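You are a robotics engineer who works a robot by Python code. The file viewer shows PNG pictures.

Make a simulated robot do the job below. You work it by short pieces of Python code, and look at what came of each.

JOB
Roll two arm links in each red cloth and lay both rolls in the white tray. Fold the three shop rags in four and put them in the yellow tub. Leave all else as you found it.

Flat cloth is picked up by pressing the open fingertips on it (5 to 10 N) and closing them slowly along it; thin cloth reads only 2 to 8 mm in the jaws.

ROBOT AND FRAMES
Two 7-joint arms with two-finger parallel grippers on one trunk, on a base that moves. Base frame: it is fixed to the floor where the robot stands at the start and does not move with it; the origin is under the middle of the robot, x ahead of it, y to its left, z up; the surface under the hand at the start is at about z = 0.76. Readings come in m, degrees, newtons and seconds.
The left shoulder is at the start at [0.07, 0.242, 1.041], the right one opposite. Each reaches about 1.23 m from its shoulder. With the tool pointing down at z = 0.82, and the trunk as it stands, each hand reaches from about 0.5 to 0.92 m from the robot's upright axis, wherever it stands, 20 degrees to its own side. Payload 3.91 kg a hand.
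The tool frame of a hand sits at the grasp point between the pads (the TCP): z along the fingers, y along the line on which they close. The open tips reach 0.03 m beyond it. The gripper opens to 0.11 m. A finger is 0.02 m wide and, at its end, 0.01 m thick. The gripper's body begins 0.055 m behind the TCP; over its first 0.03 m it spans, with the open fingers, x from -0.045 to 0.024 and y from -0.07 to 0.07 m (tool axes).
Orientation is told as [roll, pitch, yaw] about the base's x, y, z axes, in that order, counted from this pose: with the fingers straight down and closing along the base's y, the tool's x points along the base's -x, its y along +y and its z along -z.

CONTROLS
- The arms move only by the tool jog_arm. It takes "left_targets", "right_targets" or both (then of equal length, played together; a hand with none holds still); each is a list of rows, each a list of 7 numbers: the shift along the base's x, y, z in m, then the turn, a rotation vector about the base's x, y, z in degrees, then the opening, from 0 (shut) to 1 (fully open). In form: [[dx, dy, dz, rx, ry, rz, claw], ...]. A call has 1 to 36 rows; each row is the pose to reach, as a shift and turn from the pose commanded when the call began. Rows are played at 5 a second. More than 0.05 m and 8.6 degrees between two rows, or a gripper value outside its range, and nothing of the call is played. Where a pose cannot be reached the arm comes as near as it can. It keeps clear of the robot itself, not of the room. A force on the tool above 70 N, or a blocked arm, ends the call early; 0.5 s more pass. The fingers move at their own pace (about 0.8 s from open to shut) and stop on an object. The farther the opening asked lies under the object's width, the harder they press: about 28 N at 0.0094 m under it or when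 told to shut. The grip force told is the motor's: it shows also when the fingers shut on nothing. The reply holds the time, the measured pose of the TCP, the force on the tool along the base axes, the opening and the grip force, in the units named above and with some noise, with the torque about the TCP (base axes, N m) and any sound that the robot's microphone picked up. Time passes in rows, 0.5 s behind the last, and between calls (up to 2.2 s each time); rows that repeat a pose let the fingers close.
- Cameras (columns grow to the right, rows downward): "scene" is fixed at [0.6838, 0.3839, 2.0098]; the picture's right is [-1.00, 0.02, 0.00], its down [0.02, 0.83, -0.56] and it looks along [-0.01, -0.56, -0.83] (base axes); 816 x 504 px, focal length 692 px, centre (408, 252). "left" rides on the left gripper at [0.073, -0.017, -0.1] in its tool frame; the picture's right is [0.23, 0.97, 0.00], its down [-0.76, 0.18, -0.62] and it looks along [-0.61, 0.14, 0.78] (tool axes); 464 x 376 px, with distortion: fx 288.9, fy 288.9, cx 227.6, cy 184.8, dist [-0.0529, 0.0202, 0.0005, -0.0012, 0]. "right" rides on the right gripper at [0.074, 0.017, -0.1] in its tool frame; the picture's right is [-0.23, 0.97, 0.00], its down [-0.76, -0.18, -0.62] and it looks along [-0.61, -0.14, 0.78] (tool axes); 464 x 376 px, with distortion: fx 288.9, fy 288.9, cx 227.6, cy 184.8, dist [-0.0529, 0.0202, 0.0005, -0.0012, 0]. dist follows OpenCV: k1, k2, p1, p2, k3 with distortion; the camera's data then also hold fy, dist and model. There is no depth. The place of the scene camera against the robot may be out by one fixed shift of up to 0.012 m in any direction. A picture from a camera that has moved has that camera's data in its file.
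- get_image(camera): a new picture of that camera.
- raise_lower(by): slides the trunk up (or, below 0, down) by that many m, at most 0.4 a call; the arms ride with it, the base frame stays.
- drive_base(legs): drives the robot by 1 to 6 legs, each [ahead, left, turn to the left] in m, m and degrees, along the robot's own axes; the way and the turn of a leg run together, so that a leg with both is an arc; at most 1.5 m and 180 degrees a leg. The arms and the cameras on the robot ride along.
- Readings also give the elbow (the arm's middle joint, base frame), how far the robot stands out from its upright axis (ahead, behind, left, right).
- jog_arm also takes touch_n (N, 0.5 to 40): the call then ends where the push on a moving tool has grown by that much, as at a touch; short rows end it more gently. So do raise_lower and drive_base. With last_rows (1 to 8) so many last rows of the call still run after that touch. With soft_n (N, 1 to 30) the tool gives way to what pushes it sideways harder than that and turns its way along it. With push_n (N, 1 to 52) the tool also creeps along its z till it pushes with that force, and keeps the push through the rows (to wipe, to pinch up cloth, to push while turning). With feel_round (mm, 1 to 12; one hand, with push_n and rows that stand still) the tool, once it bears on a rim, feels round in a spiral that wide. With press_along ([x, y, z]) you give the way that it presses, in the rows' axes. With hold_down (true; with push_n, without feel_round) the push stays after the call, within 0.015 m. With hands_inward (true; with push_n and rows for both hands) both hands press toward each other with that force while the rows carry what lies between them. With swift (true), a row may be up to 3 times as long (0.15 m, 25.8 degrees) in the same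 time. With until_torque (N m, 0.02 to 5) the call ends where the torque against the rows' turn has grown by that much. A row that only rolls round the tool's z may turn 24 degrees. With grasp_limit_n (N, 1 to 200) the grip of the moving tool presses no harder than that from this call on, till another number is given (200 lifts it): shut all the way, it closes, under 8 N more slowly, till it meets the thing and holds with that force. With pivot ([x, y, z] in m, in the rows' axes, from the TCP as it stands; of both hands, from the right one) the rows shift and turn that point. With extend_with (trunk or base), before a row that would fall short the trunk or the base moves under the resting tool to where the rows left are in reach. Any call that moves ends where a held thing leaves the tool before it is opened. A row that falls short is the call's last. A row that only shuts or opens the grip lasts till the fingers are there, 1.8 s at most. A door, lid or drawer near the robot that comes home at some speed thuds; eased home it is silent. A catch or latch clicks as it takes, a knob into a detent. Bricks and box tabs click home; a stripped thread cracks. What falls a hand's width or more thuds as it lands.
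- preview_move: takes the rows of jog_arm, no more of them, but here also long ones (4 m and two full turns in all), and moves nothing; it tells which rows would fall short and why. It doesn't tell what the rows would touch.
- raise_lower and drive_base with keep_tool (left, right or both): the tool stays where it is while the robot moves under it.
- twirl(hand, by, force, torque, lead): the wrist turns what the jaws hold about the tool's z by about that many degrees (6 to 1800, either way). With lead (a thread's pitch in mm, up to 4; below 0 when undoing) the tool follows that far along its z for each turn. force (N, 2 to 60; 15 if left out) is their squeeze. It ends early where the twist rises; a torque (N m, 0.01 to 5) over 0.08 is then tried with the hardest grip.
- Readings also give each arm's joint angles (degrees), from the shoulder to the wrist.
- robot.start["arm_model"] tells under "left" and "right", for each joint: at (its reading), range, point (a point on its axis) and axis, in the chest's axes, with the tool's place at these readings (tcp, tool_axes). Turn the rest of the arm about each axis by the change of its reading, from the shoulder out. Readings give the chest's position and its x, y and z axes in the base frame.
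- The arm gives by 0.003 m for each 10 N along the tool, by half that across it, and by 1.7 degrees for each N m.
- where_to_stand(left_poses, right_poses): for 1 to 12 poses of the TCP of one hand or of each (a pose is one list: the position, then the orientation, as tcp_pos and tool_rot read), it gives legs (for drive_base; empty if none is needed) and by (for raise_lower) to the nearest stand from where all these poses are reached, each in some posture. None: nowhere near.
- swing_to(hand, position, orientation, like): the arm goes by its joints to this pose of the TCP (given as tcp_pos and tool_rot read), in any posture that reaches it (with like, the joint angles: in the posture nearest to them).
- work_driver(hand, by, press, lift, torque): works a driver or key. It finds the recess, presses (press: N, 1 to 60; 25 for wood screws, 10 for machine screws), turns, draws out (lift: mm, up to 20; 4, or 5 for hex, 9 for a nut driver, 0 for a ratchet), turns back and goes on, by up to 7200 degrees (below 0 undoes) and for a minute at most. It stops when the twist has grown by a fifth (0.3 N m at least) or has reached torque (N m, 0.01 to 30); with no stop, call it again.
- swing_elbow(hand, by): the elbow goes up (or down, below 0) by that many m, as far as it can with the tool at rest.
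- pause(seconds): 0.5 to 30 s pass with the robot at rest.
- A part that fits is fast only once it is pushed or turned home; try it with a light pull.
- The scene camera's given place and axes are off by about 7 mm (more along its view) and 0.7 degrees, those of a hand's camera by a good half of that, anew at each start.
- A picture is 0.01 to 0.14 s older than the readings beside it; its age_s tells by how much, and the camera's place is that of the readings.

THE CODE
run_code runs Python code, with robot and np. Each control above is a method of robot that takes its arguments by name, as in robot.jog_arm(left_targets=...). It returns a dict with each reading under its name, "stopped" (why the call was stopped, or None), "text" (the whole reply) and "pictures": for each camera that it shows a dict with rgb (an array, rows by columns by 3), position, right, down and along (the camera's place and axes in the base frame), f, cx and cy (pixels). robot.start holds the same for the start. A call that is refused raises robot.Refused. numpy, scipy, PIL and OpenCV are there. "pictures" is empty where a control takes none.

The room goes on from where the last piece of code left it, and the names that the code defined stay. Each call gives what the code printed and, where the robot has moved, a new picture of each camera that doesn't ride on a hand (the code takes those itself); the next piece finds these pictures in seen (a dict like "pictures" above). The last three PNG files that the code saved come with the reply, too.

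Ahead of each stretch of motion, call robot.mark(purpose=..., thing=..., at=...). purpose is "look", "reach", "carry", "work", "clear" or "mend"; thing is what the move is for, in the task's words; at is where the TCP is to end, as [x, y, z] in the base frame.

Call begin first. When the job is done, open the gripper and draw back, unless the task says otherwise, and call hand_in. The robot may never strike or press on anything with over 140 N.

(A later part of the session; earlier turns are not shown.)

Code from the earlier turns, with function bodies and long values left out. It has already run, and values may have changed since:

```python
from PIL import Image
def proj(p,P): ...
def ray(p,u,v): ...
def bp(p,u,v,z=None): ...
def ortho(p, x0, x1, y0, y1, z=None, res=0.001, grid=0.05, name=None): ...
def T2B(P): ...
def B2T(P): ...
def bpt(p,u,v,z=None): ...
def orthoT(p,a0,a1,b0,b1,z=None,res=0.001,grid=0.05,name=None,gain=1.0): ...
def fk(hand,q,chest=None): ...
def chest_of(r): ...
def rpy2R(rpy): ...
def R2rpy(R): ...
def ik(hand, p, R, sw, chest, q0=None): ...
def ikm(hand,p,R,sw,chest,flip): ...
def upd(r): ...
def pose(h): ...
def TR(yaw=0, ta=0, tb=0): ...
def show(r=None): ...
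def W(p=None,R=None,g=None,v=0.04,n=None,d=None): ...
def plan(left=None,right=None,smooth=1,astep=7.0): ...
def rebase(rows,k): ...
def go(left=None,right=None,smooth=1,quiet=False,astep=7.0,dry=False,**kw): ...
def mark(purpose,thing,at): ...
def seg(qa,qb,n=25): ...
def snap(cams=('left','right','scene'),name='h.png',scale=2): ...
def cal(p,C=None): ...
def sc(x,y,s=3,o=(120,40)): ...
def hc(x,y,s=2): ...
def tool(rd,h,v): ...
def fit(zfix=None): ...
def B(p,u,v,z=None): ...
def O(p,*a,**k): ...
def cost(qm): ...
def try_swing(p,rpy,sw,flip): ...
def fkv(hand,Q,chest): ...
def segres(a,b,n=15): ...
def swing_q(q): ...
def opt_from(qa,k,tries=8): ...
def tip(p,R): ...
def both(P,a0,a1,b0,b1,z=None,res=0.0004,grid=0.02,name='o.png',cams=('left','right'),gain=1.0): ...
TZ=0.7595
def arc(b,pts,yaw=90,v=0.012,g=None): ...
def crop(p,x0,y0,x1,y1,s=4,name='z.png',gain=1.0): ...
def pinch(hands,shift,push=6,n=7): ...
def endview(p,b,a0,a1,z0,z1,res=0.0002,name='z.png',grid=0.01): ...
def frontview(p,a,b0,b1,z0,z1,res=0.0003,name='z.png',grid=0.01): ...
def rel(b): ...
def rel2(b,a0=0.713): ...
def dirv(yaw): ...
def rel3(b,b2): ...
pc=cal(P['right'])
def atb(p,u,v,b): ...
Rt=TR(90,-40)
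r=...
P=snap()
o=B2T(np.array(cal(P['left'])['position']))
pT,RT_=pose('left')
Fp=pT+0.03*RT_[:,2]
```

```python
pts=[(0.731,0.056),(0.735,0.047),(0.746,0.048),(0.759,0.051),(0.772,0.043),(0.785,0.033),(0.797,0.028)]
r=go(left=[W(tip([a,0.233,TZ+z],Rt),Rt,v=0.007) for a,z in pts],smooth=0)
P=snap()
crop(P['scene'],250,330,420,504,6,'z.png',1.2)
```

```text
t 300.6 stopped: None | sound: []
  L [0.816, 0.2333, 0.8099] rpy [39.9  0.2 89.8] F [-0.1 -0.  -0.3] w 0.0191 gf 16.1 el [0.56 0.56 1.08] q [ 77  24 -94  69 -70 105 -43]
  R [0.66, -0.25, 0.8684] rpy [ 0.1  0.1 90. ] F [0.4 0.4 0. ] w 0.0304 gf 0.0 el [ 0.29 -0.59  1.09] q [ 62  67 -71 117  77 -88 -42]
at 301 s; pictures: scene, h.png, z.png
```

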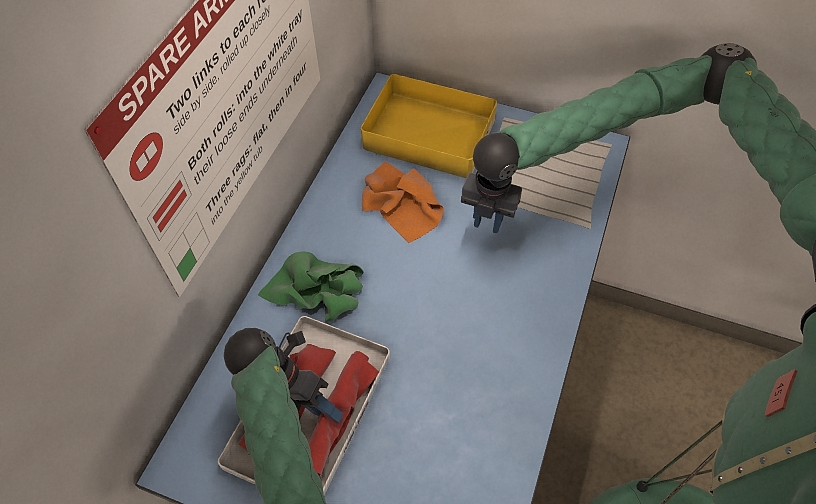

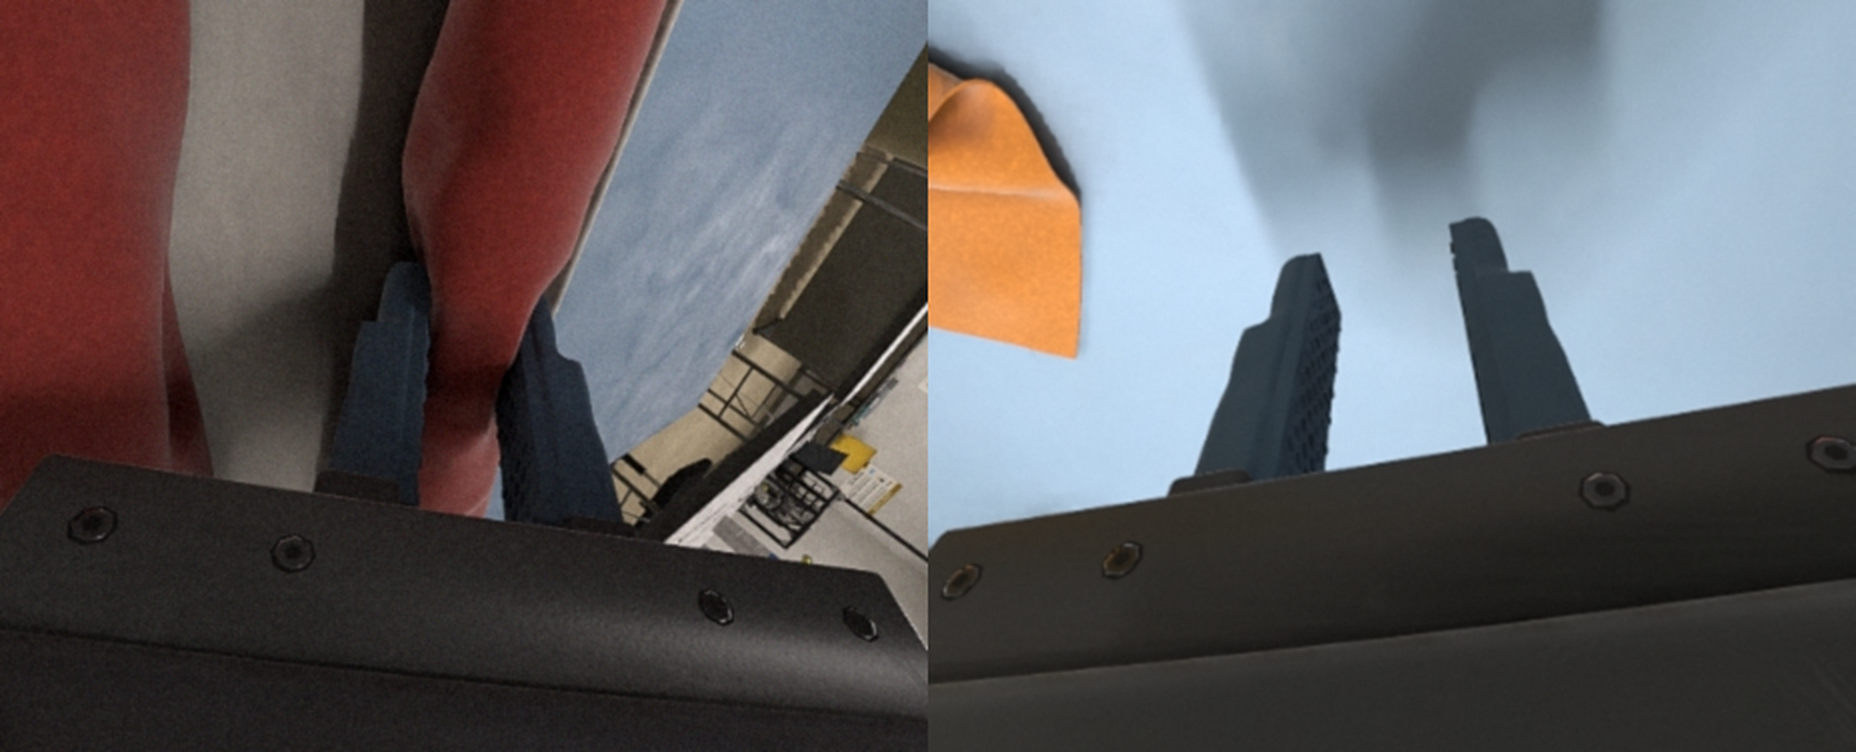

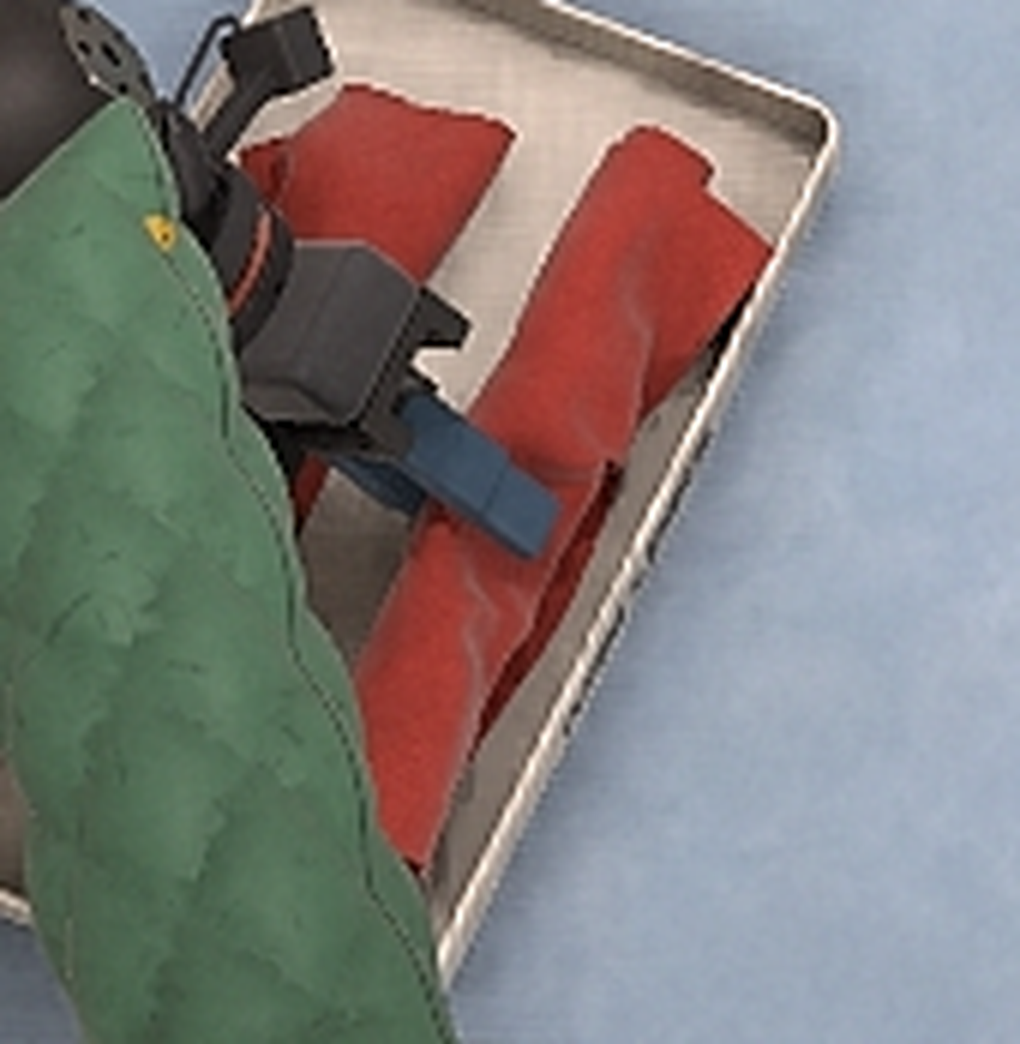

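```python
O(P['scene'],0.72,0.92,0.04,0.40,z=TZ+0.008,res=0.00025,grid=0.02,name='s.png',gain=1.2)
```

```text
at 301 s; pictures: s.png
```

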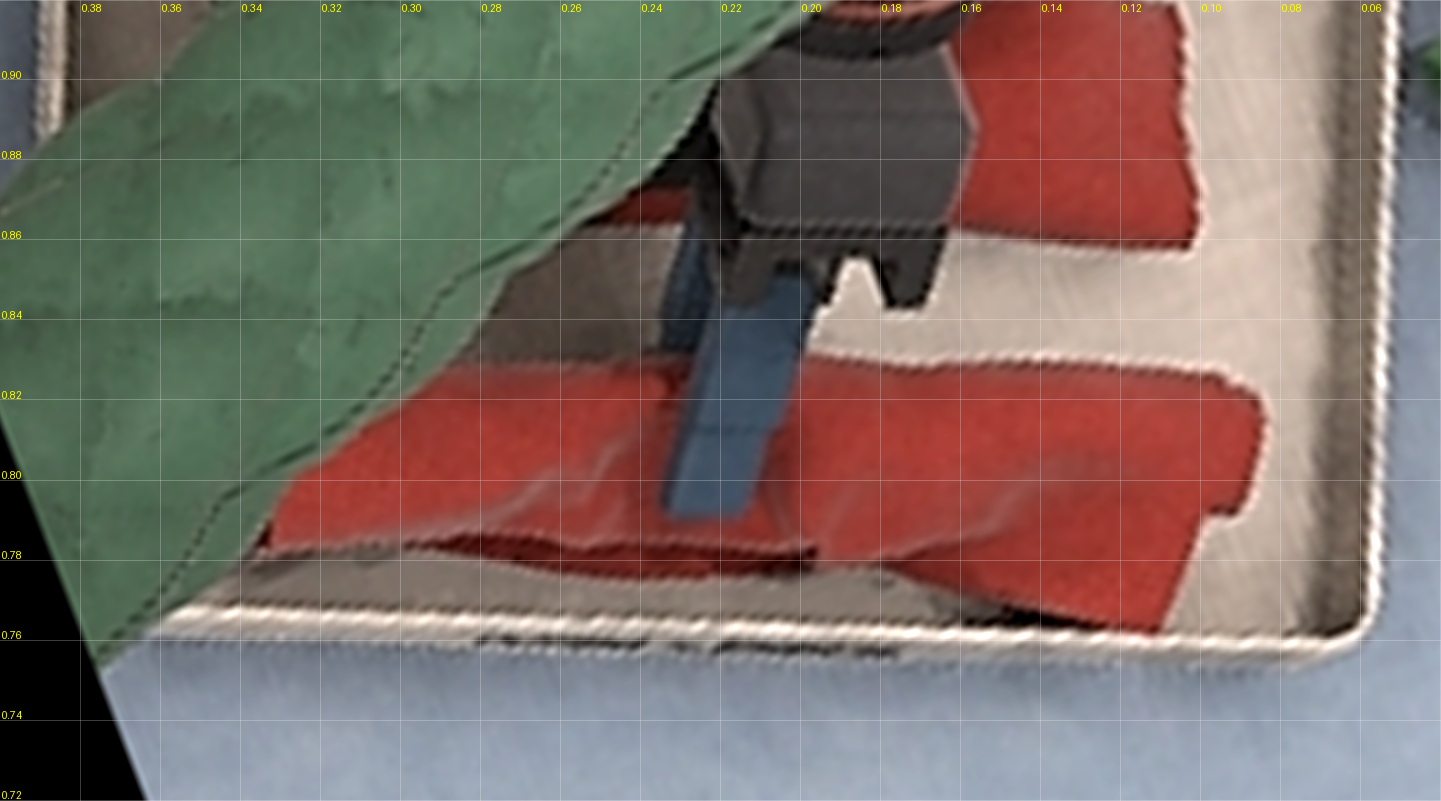

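```python
R2_=TR(90,-29)
r=go(left=[W(tip([0.803,0.233,TZ+0.0275],TR(90,-34)),TR(90,-34),v=0.005),W(tip([0.807,0.233,TZ+0.0265],R2_),R2_,v=0.005)],smooth=0)
r=go(left=[W(d=[0,0,-0.012],v=0.002)],smooth=0,touch_n=2.0)
pT,RT_=pose('left'); print('F',pT+0.03*RT_[:,2]-[0,0,TZ])
P=snap()
O(P['scene'],0.72,0.92,0.04,0.40,z=TZ+0.008,res=0.00025,grid=0.02,name='s.png',gain=1.2)
```

```text
t 301.5 stopped: None | sound: []
  L [0.8218, 0.2332, 0.8128] rpy [28.9  0.3 90.3] F [-0.1 -0.  -0.3] w 0.0191 gf 16.9 el [0.56 0.58 1.09] q [ 78  27 -94  75 -76  97 -41]
  R [0.6597, -0.2501, 0.8686] rpy [ 0.1  0.1 89.9] F [0.4 0.4 0.2] w 0.0304 gf 0.1 el [ 0.29 -0.59  1.09] q [ 62  67 -71 117  77 -88 -42]
t 303.0 stopped: stopped in row 5 (left hand): the force on the tool changed by as much as was asked; the commanded pose now lies on the row's line, as far along as the tool got | sound: []
  L [0.8221, 0.2325, 0.8078] rpy [29.1  0.2 90.3] F [0.  0.  0.6] w 0.0191 gf 16.2 el [0.56 0.58 1.09] q [ 78  26 -94  75 -76  97 -41]
  R [0.6599, -0.2499, 0.8682] rpy [ 0.1  0.1 90. ] F [0.5 0.5 0.1] w 0.0304 gf 0.0 el [ 0.29 -0.59  1.09] q [ 62  67 -71 117  77 -88 -42]
F [0.808 0.232 0.022]
at 303 s; pictures: scene, h.png, s.png
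```

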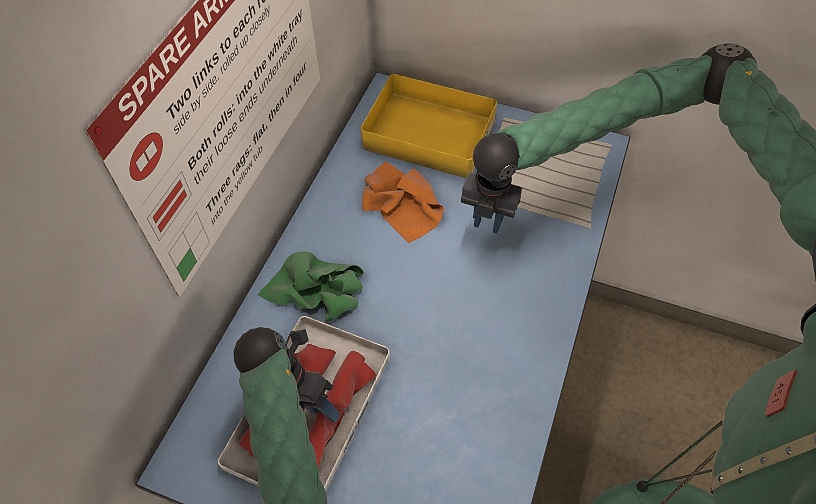

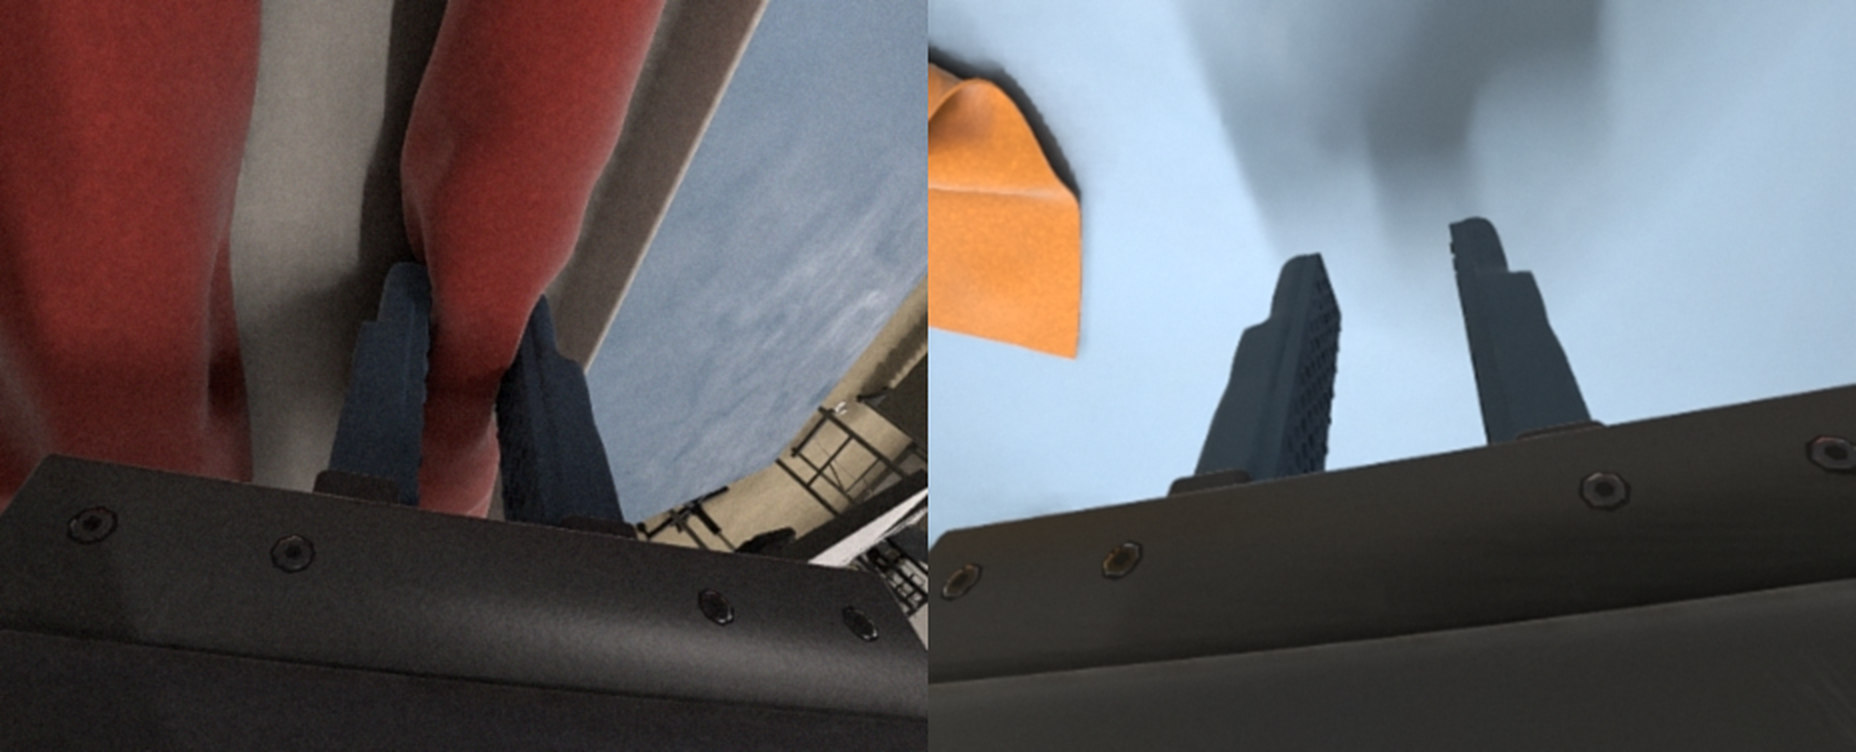

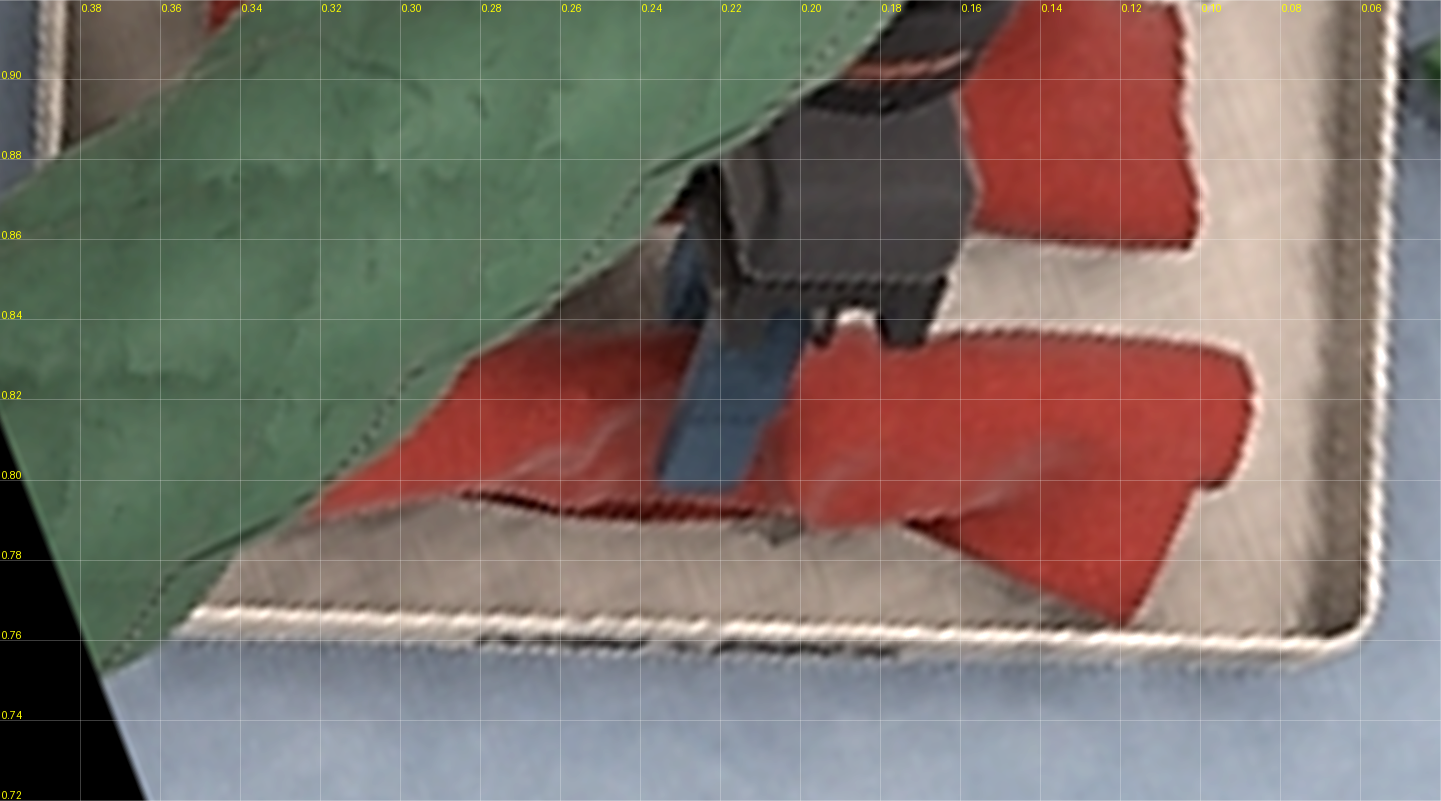

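```python
mark('clear','roll 2',[0.86,0.233,0.90])
r=go(left=[W(d=[0.001,0,0.001],g=0.034,n=3),W(d=[0.006,0,0.006],g=0.046,n=3),W(d=[0.012,0,0.02],v=0.01),W([0.87,0.233,0.90],TR(90,-15),v=0.025)],smooth=1)
P=snap()
O(P['scene'],0.72,0.98,0.04,0.40,z=TZ+0.015,res=0.00025,grid=0.02,name='s.png',gain=1.2)
O(P['left'],0.72,0.98,0.04,0.40,z=TZ+0.015,res=0.00025,grid=0.02,name='o.png',gain=1.3)
```

```text
t 306.1 stopped: None | sound: []
  L [0.8698, 0.2336, 0.8999] rpy [15.1  0.  89.9] F [-0.2 -0.1  0. ] w 0.0462 gf 0.0 el [0.56 0.59 1.14] q [ 84  28 -92  78 -83  94 -40]
  R [0.66, -0.25, 0.8683] rpy [ 0.1  0.1 90. ] F [0.6 0.6 0.3] w 0.0304 gf 0.0 el [ 0.29 -0.59  1.09] q [ 62  67 -71 117  77 -88 -42]
at 306 s; pictures: scene, h.png, s.png, o.png
```

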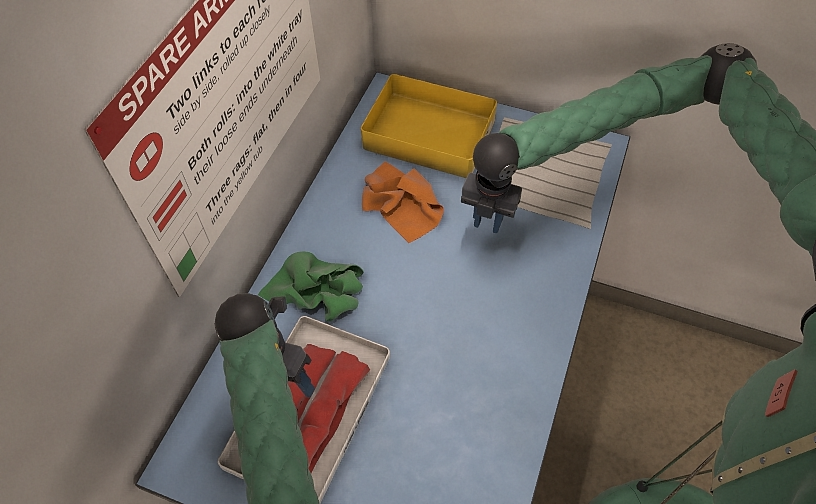

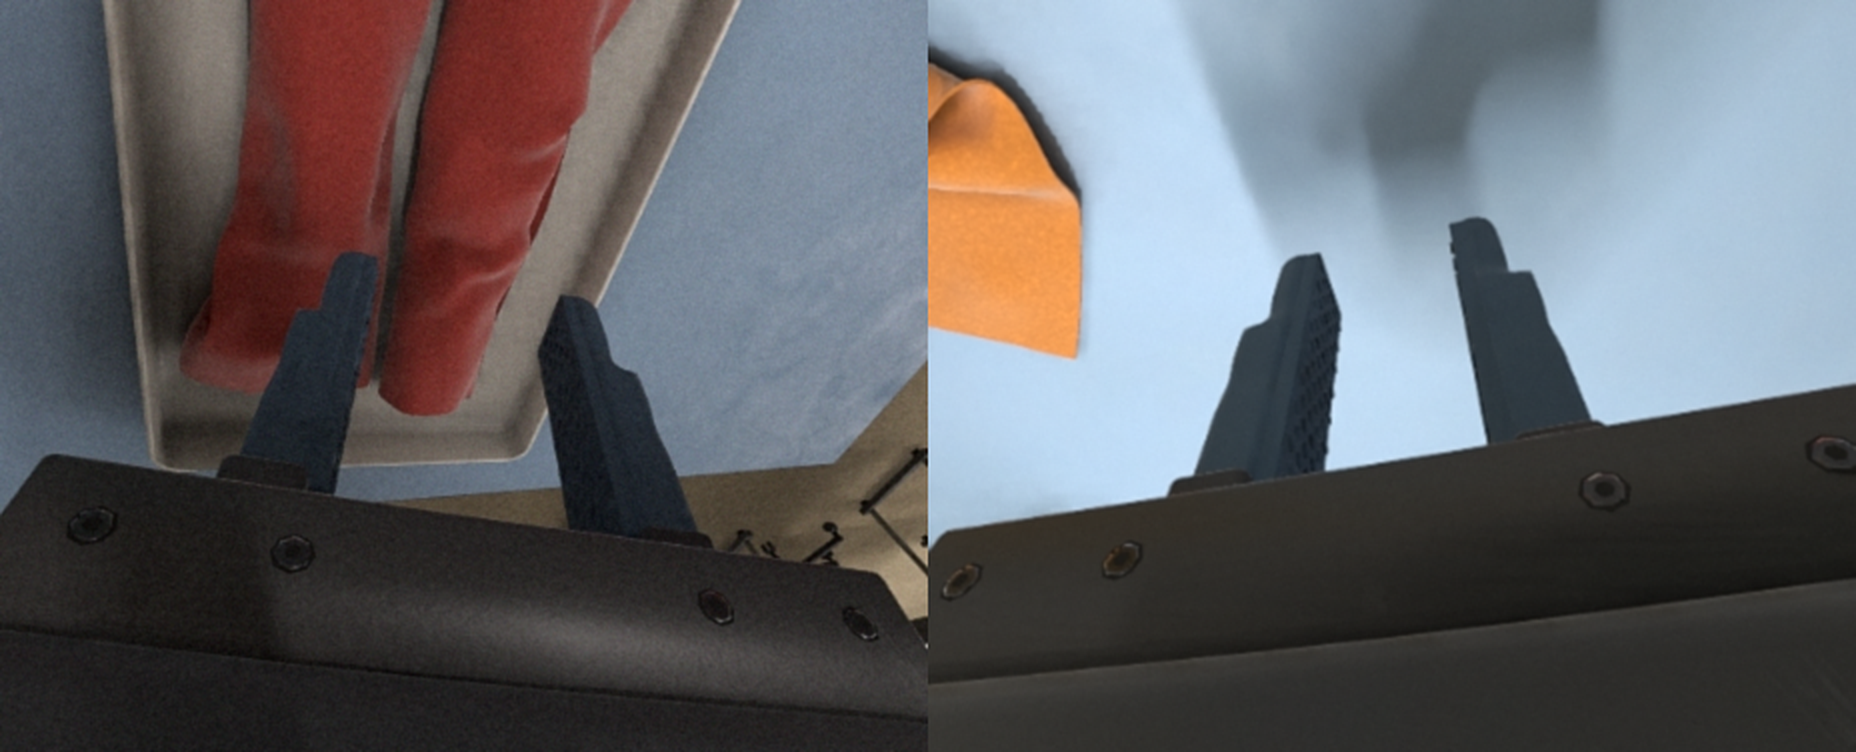

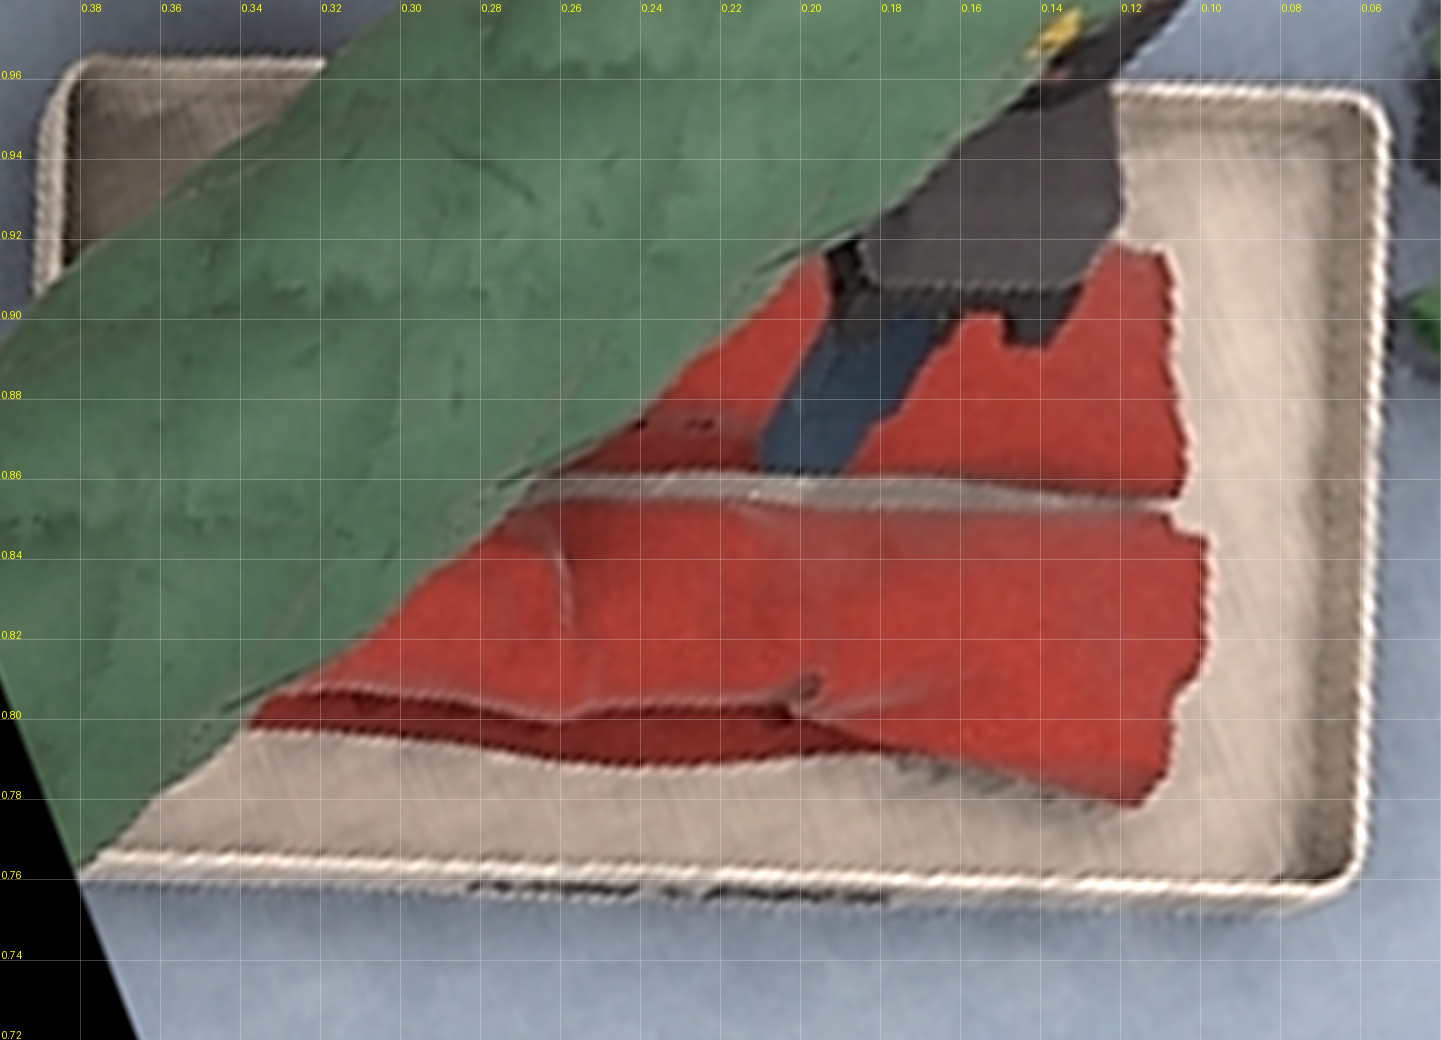

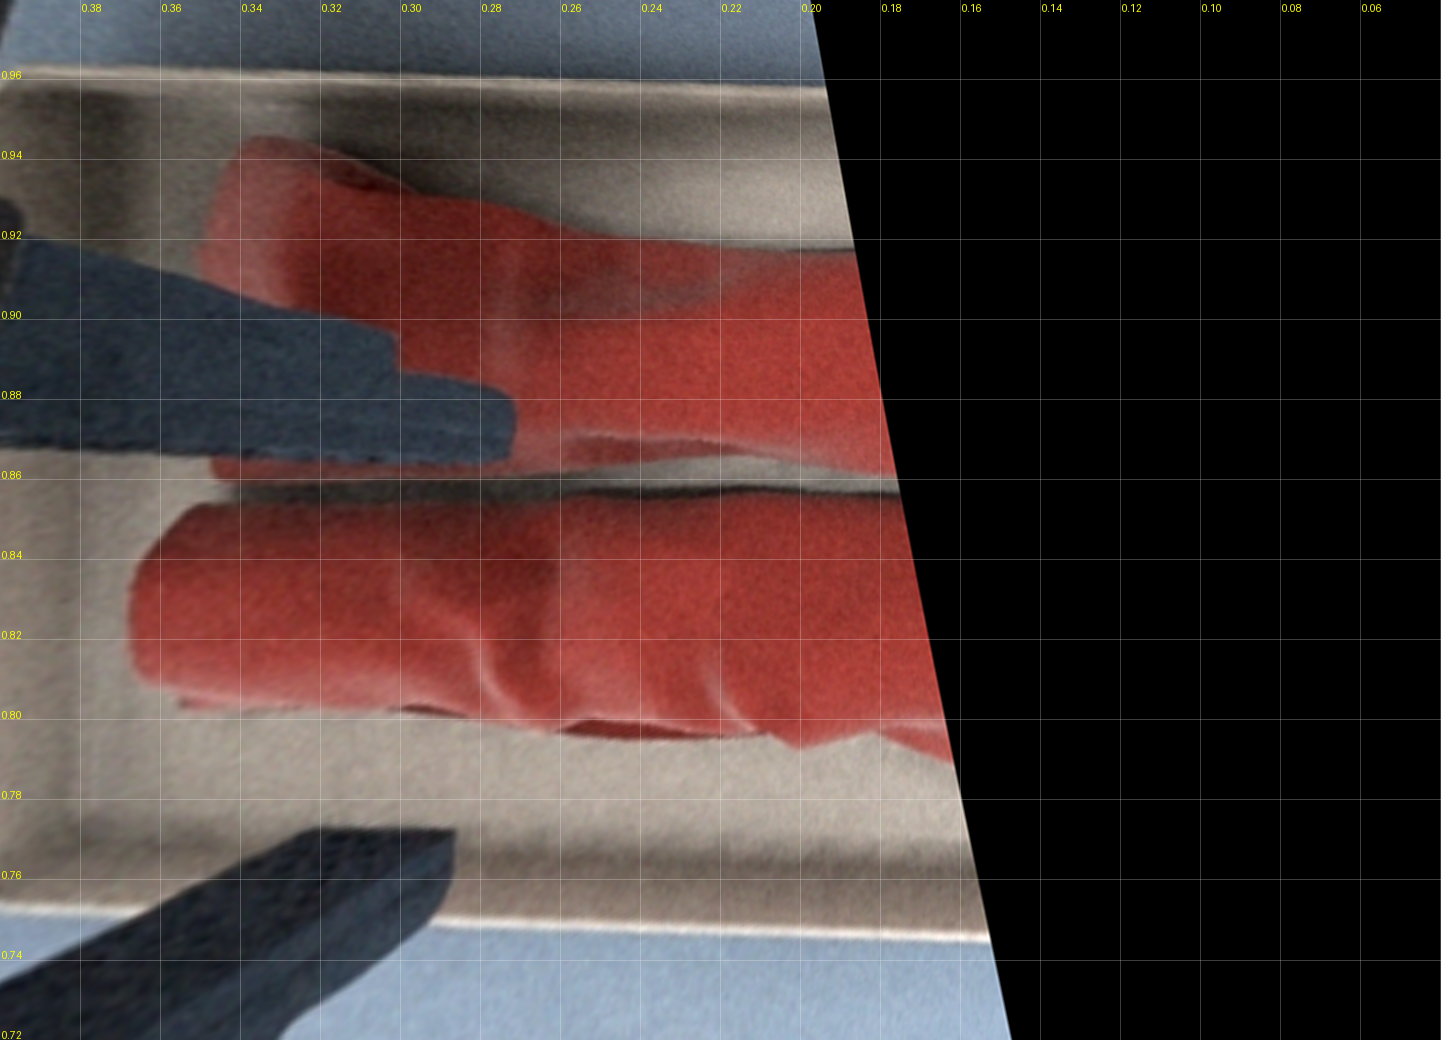

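```python
print(r['left joints allow a turn about the tool\'s z of'] if 'left joints allow a turn about the tool\'s z of' in r else [l for l in r['text'].split('\n') if 'allow' in l])
go(left=[W([0.842,0.233,0.85],TR(0),g=0.11),W([0.842,0.233,0.815]),W([0.79,0.233,0.815])],dry=True)
go(left=[W([0.842,0.233,0.85],TR(180),g=0.11),W([0.842,0.233,0.815]),W([0.79,0.233,0.815])],dry=True)
```

```text
[130.0, -210.0]
17 rows; every row is in reach
18 rows; every row is in reach
at 306 s; pictures: scene
```

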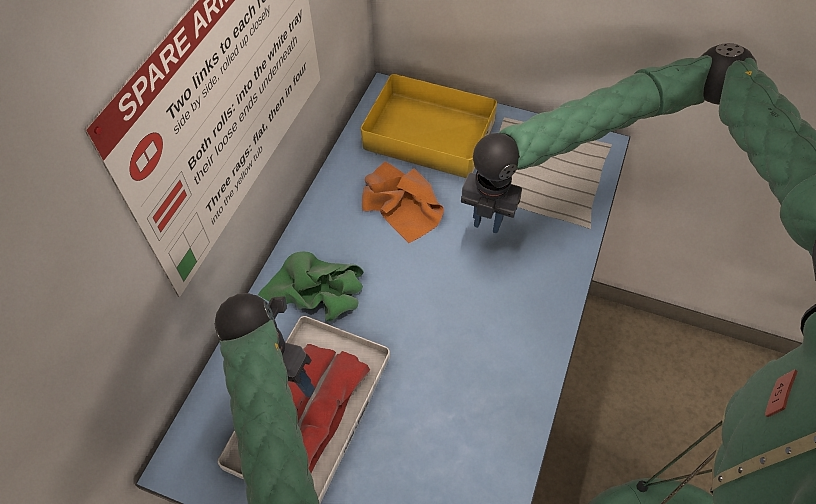

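```python
mark('work','roll 2: roll it back onto its loose end',[0.792,0.233,0.815])
r=go(left=[W([0.841,0.233,0.838],TR(0),g=0.11,v=0.02)],astep=8)
P=snap(cams=('left','scene'),name=None)
r=go(left=[W(d=[0,0,-0.030],v=0.004)],smooth=0,touch_n=1.5)
P1=snap(cams=('left','scene'),name=None)
im=np.hstack([P['left']['rgb'],P1['left']['rgb']]); Image.fromarray(np.clip(im*1.3,0,255).astype(np.uint8)).resize((im.shape[1]*2,im.shape[0]*2),Image.LANCZOS).save('h.png')
```

```text
t 309.2 stopped: None | sound: []
  L [0.8408, 0.2326, 0.8376] rpy [-0.  -0.1 -0. ] F [0.1 0.4 0. ] w 0.1099 gf 0.1 el [0.54 0.63 1.12] q [  82   32  -95   90  -97   80 -122]
  R [0.6598, -0.2501, 0.8685] rpy [ 0.1  0.1 90. ] F [0.5 0.3 0.2] w 0.0304 gf 0.1 el [ 0.29 -0.59  1.09] q [ 62  67 -71 117  77 -88 -42]
t 311.2 stopped: stopped in row 8 (left hand): the force on the tool changed by as much as was asked; the commanded pose now lies on the row's line, as far along as the tool got | sound: []
  L [0.8414, 0.2322, 0.8152] rpy [0.  0.  0.1] F [-0.1  0.9  2.8] w 0.1099 gf 0.1 el [0.54 0.63 1.11] q [  81   32  -96   89  -98   79 -122]
  R [0.66, -0.25, 0.8682] rpy [ 0.1  0.1 90. ] F [0.5 0.2 0.2] w 0.0304 gf 0.0 el [ 0.29 -0.59  1.09] q [ 62  67 -71 117  77 -88 -42]
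at 311 s; pictures: scene, h.png
```

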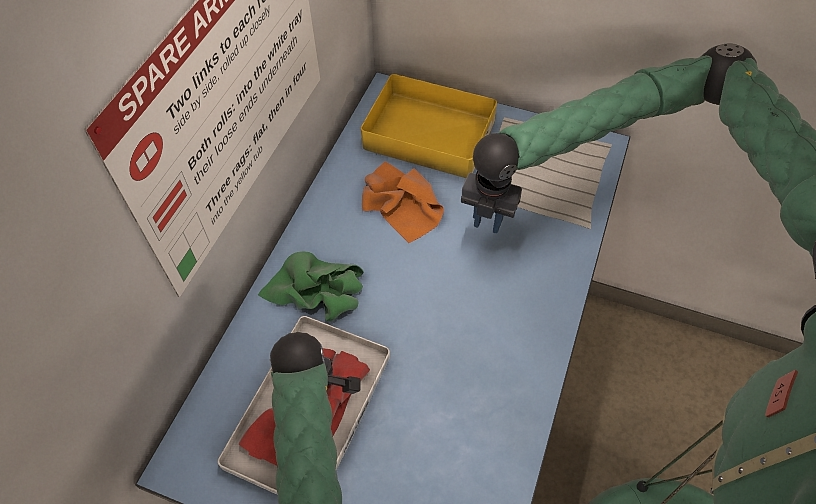

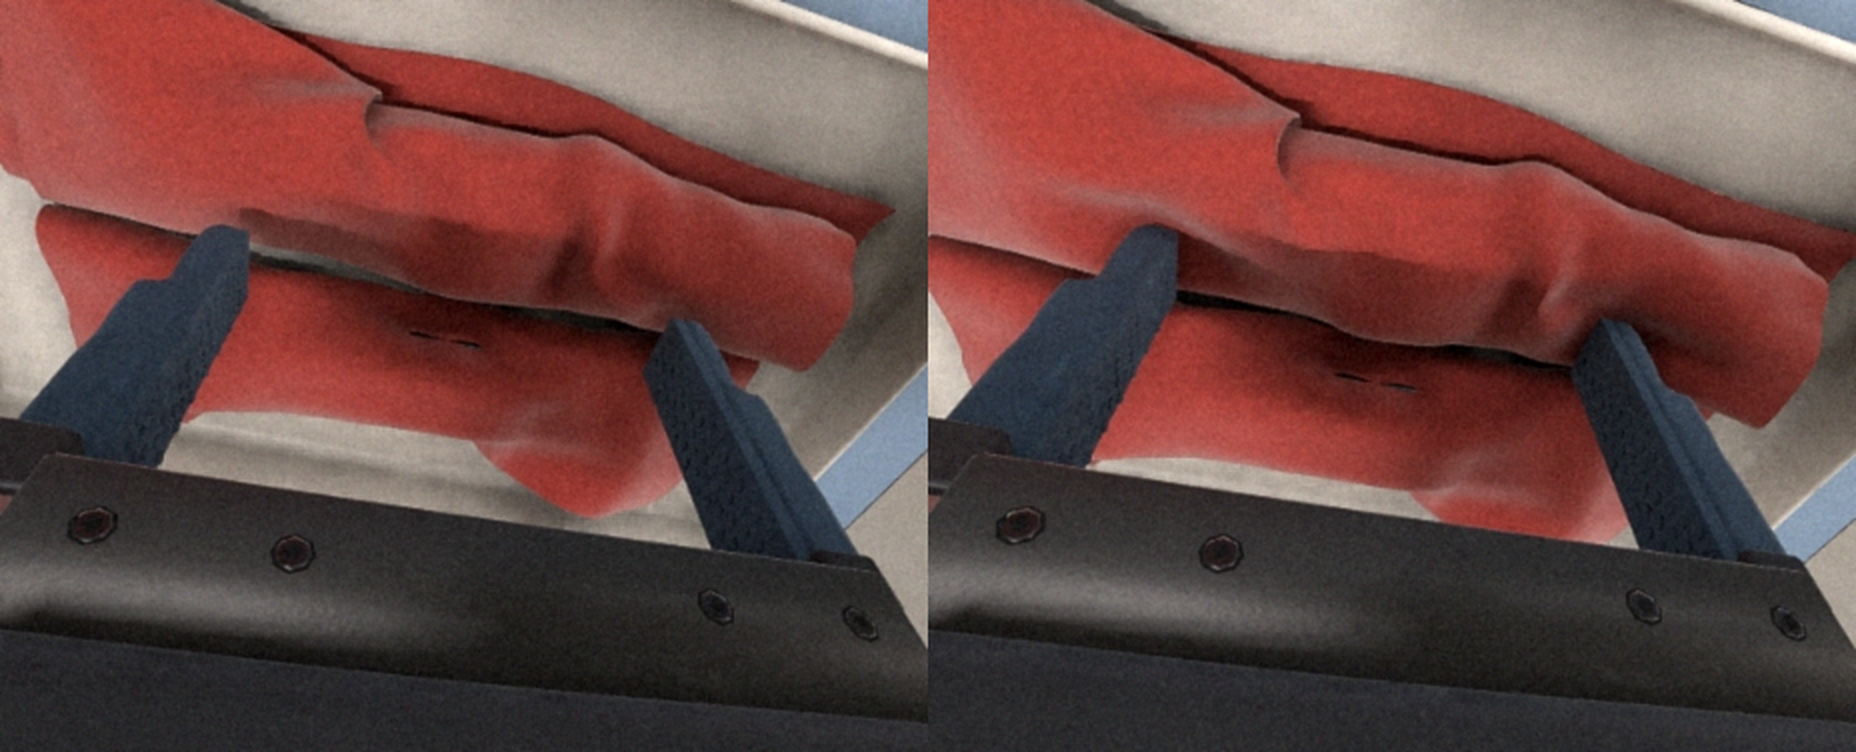

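```python
r=go(left=[W(n=1),W(d=[-0.024,0,0],v=0.003)],smooth=0,push_n=2)
P2=snap(cams=('left','scene'),name=None)
a=np.array(O(P1['left'],0.74,0.95,0.08,0.38,z=TZ+0.012,res=0.00035,grid=0.02,gain=1.3)); b=np.array(O(P2['left'],0.74,0.95,0.08,0.38,z=TZ+0.012,res=0.00035,grid=0.02,gain=1.3))
Image.fromarray(np.hstack([a,b])).save('o.png')
im=np.hstack([P1['left']['rgb'],P2['left']['rgb']]); Image.fromarray(np.clip(im*1.3,0,255).astype(np.uint8)).resize((im.shape[1]*2,im.shape[0]*2),Image.LANCZOS).save('h.png')
```

```text
t 313.5 stopped: None | sound: []
  L [0.8169, 0.2326, 0.8166] rpy [ 0.3 -0.1  0. ] F [0.4 0.1 4.2] w 0.1099 gf 0.1 el [0.53 0.64 1.11] q [  81   33  -96   93  -99   79 -119]
  R [0.6597, -0.25, 0.8684] rpy [ 0.1  0.1 89.9] F [0.5 0.2 0.2] w 0.0304 gf 0.1 el [ 0.29 -0.59  1.09] q [ 62  67 -71 117  77 -88 -42]
at 314 s; pictures: scene, o.png, h.png
```

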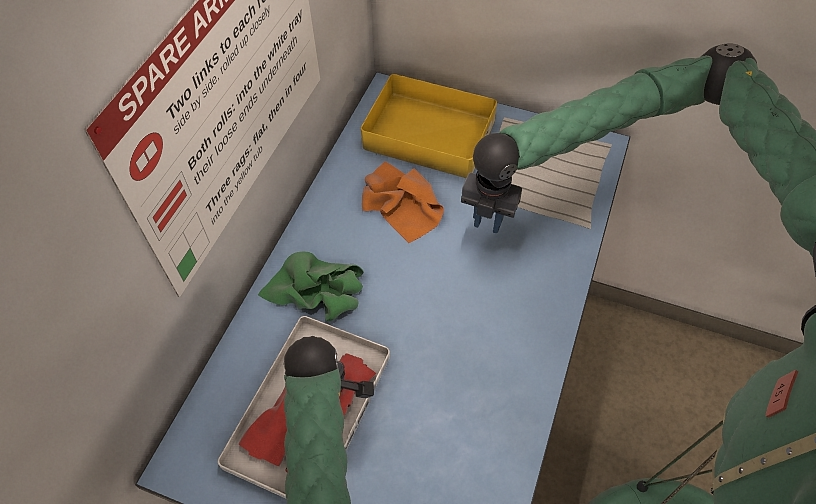

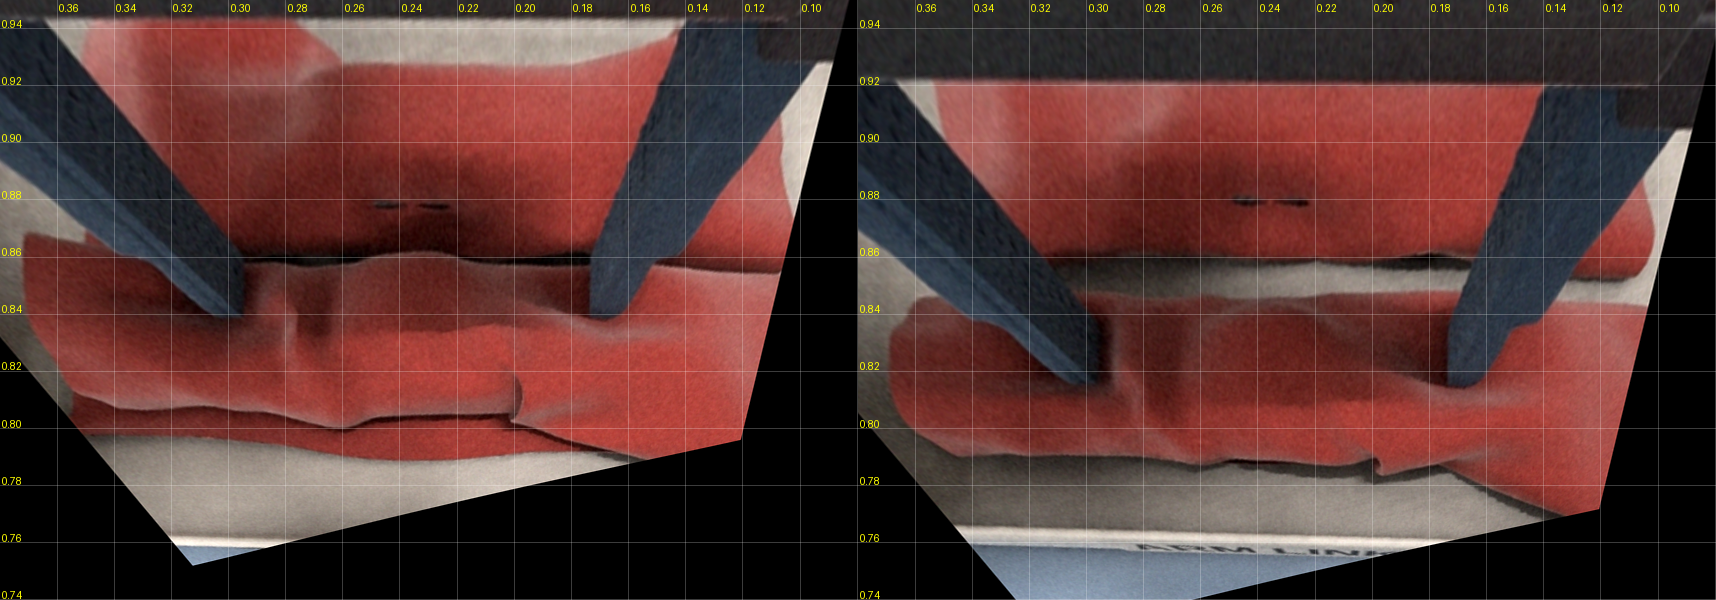

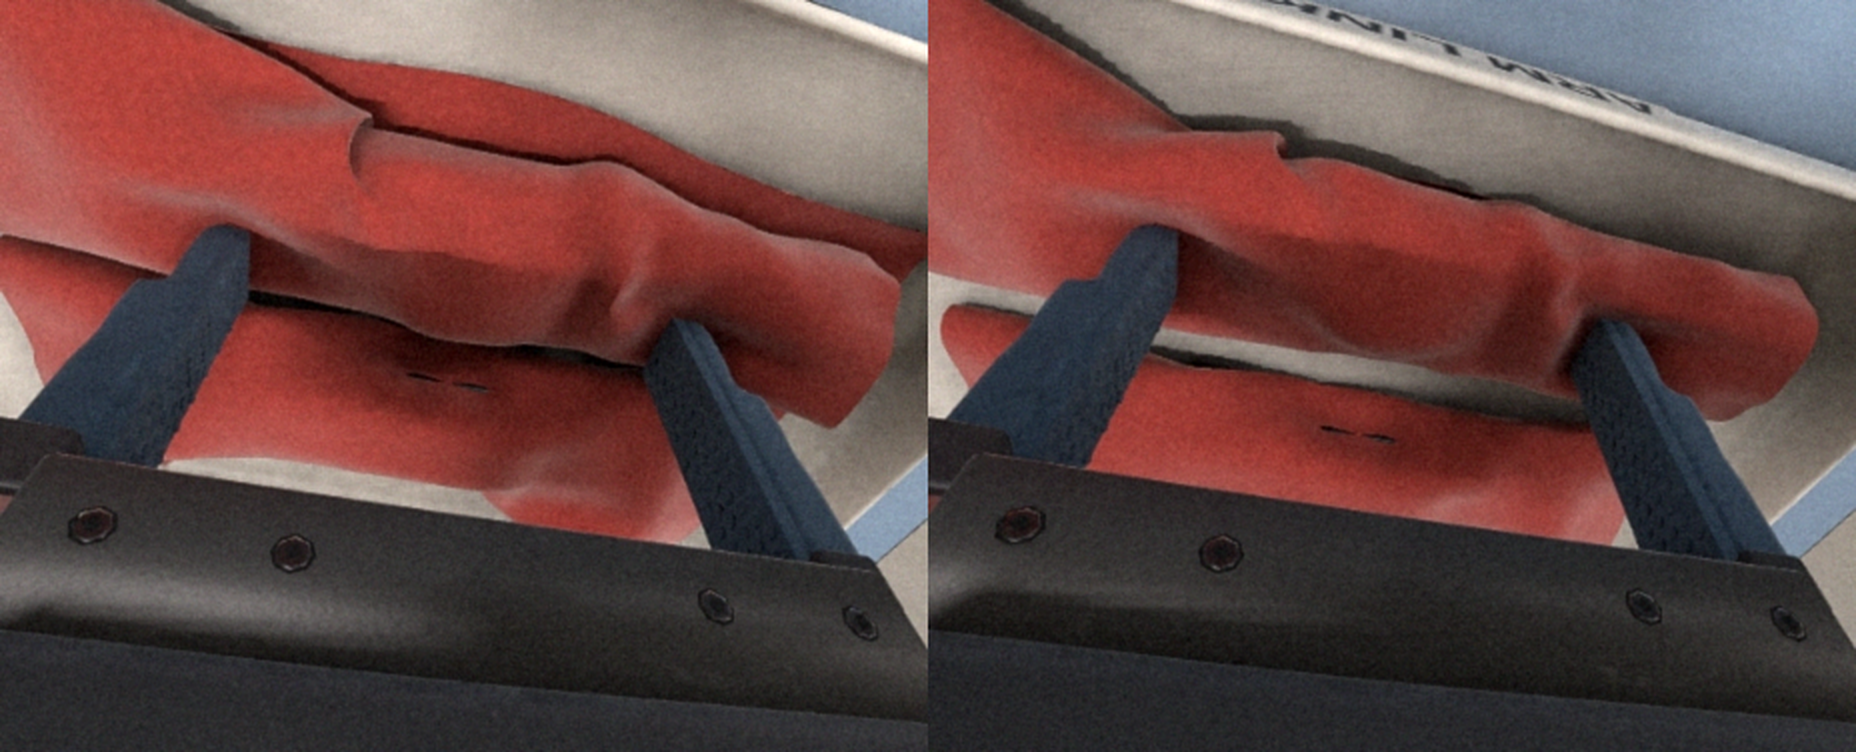

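```python
r=go(left=[W(n=1),W(d=[-0.022,0,0],v=0.0025)],smooth=0,push_n=2)
P3=snap(cams=('left','scene'),name=None)
a=np.array(O(P2['left'],0.74,0.95,0.08,0.38,z=TZ+0.012,res=0.00035,grid=0.02,gain=1.3)); b=np.array(O(P3['left'],0.74,0.95,0.08,0.38,z=TZ+0.012,res=0.00035,grid=0.02,gain=1.3))
Image.fromarray(np.hstack([a,b])).save('o.png')
im=np.hstack([P2['left']['rgb'],P3['left']['rgb']]); Image.fromarray(np.clip(im*1.3,0,255).astype(np.uint8)).resize((im.shape[1]*2,im.shape[0]*2),Image.LANCZOS).save('h.png')
O(P3['scene'],0.72,0.98,0.04,0.40,z=TZ+0.015,res=0.0004,grid=0.02,name='s.png',gain=1.2)
```

```text
t 316.0 stopped: None | sound: []
  L [0.7951, 0.2328, 0.8157] rpy [-0.  -0.1  0.1] F [0.3 0.1 1.5] w 0.1099 gf 0.0 el [0.53 0.65 1.11] q [  81   35  -96   96 -100   79 -117]
  R [0.6598, -0.2501, 0.8685] rpy [ 0.1  0.1 90. ] F [0.5 0.3 0.1] w 0.0304 gf 0.1 el [ 0.29 -0.59  1.09] q [ 62  67 -71 117  77 -88 -42]
at 316 s; pictures: scene, o.png, h.png, s.png
```

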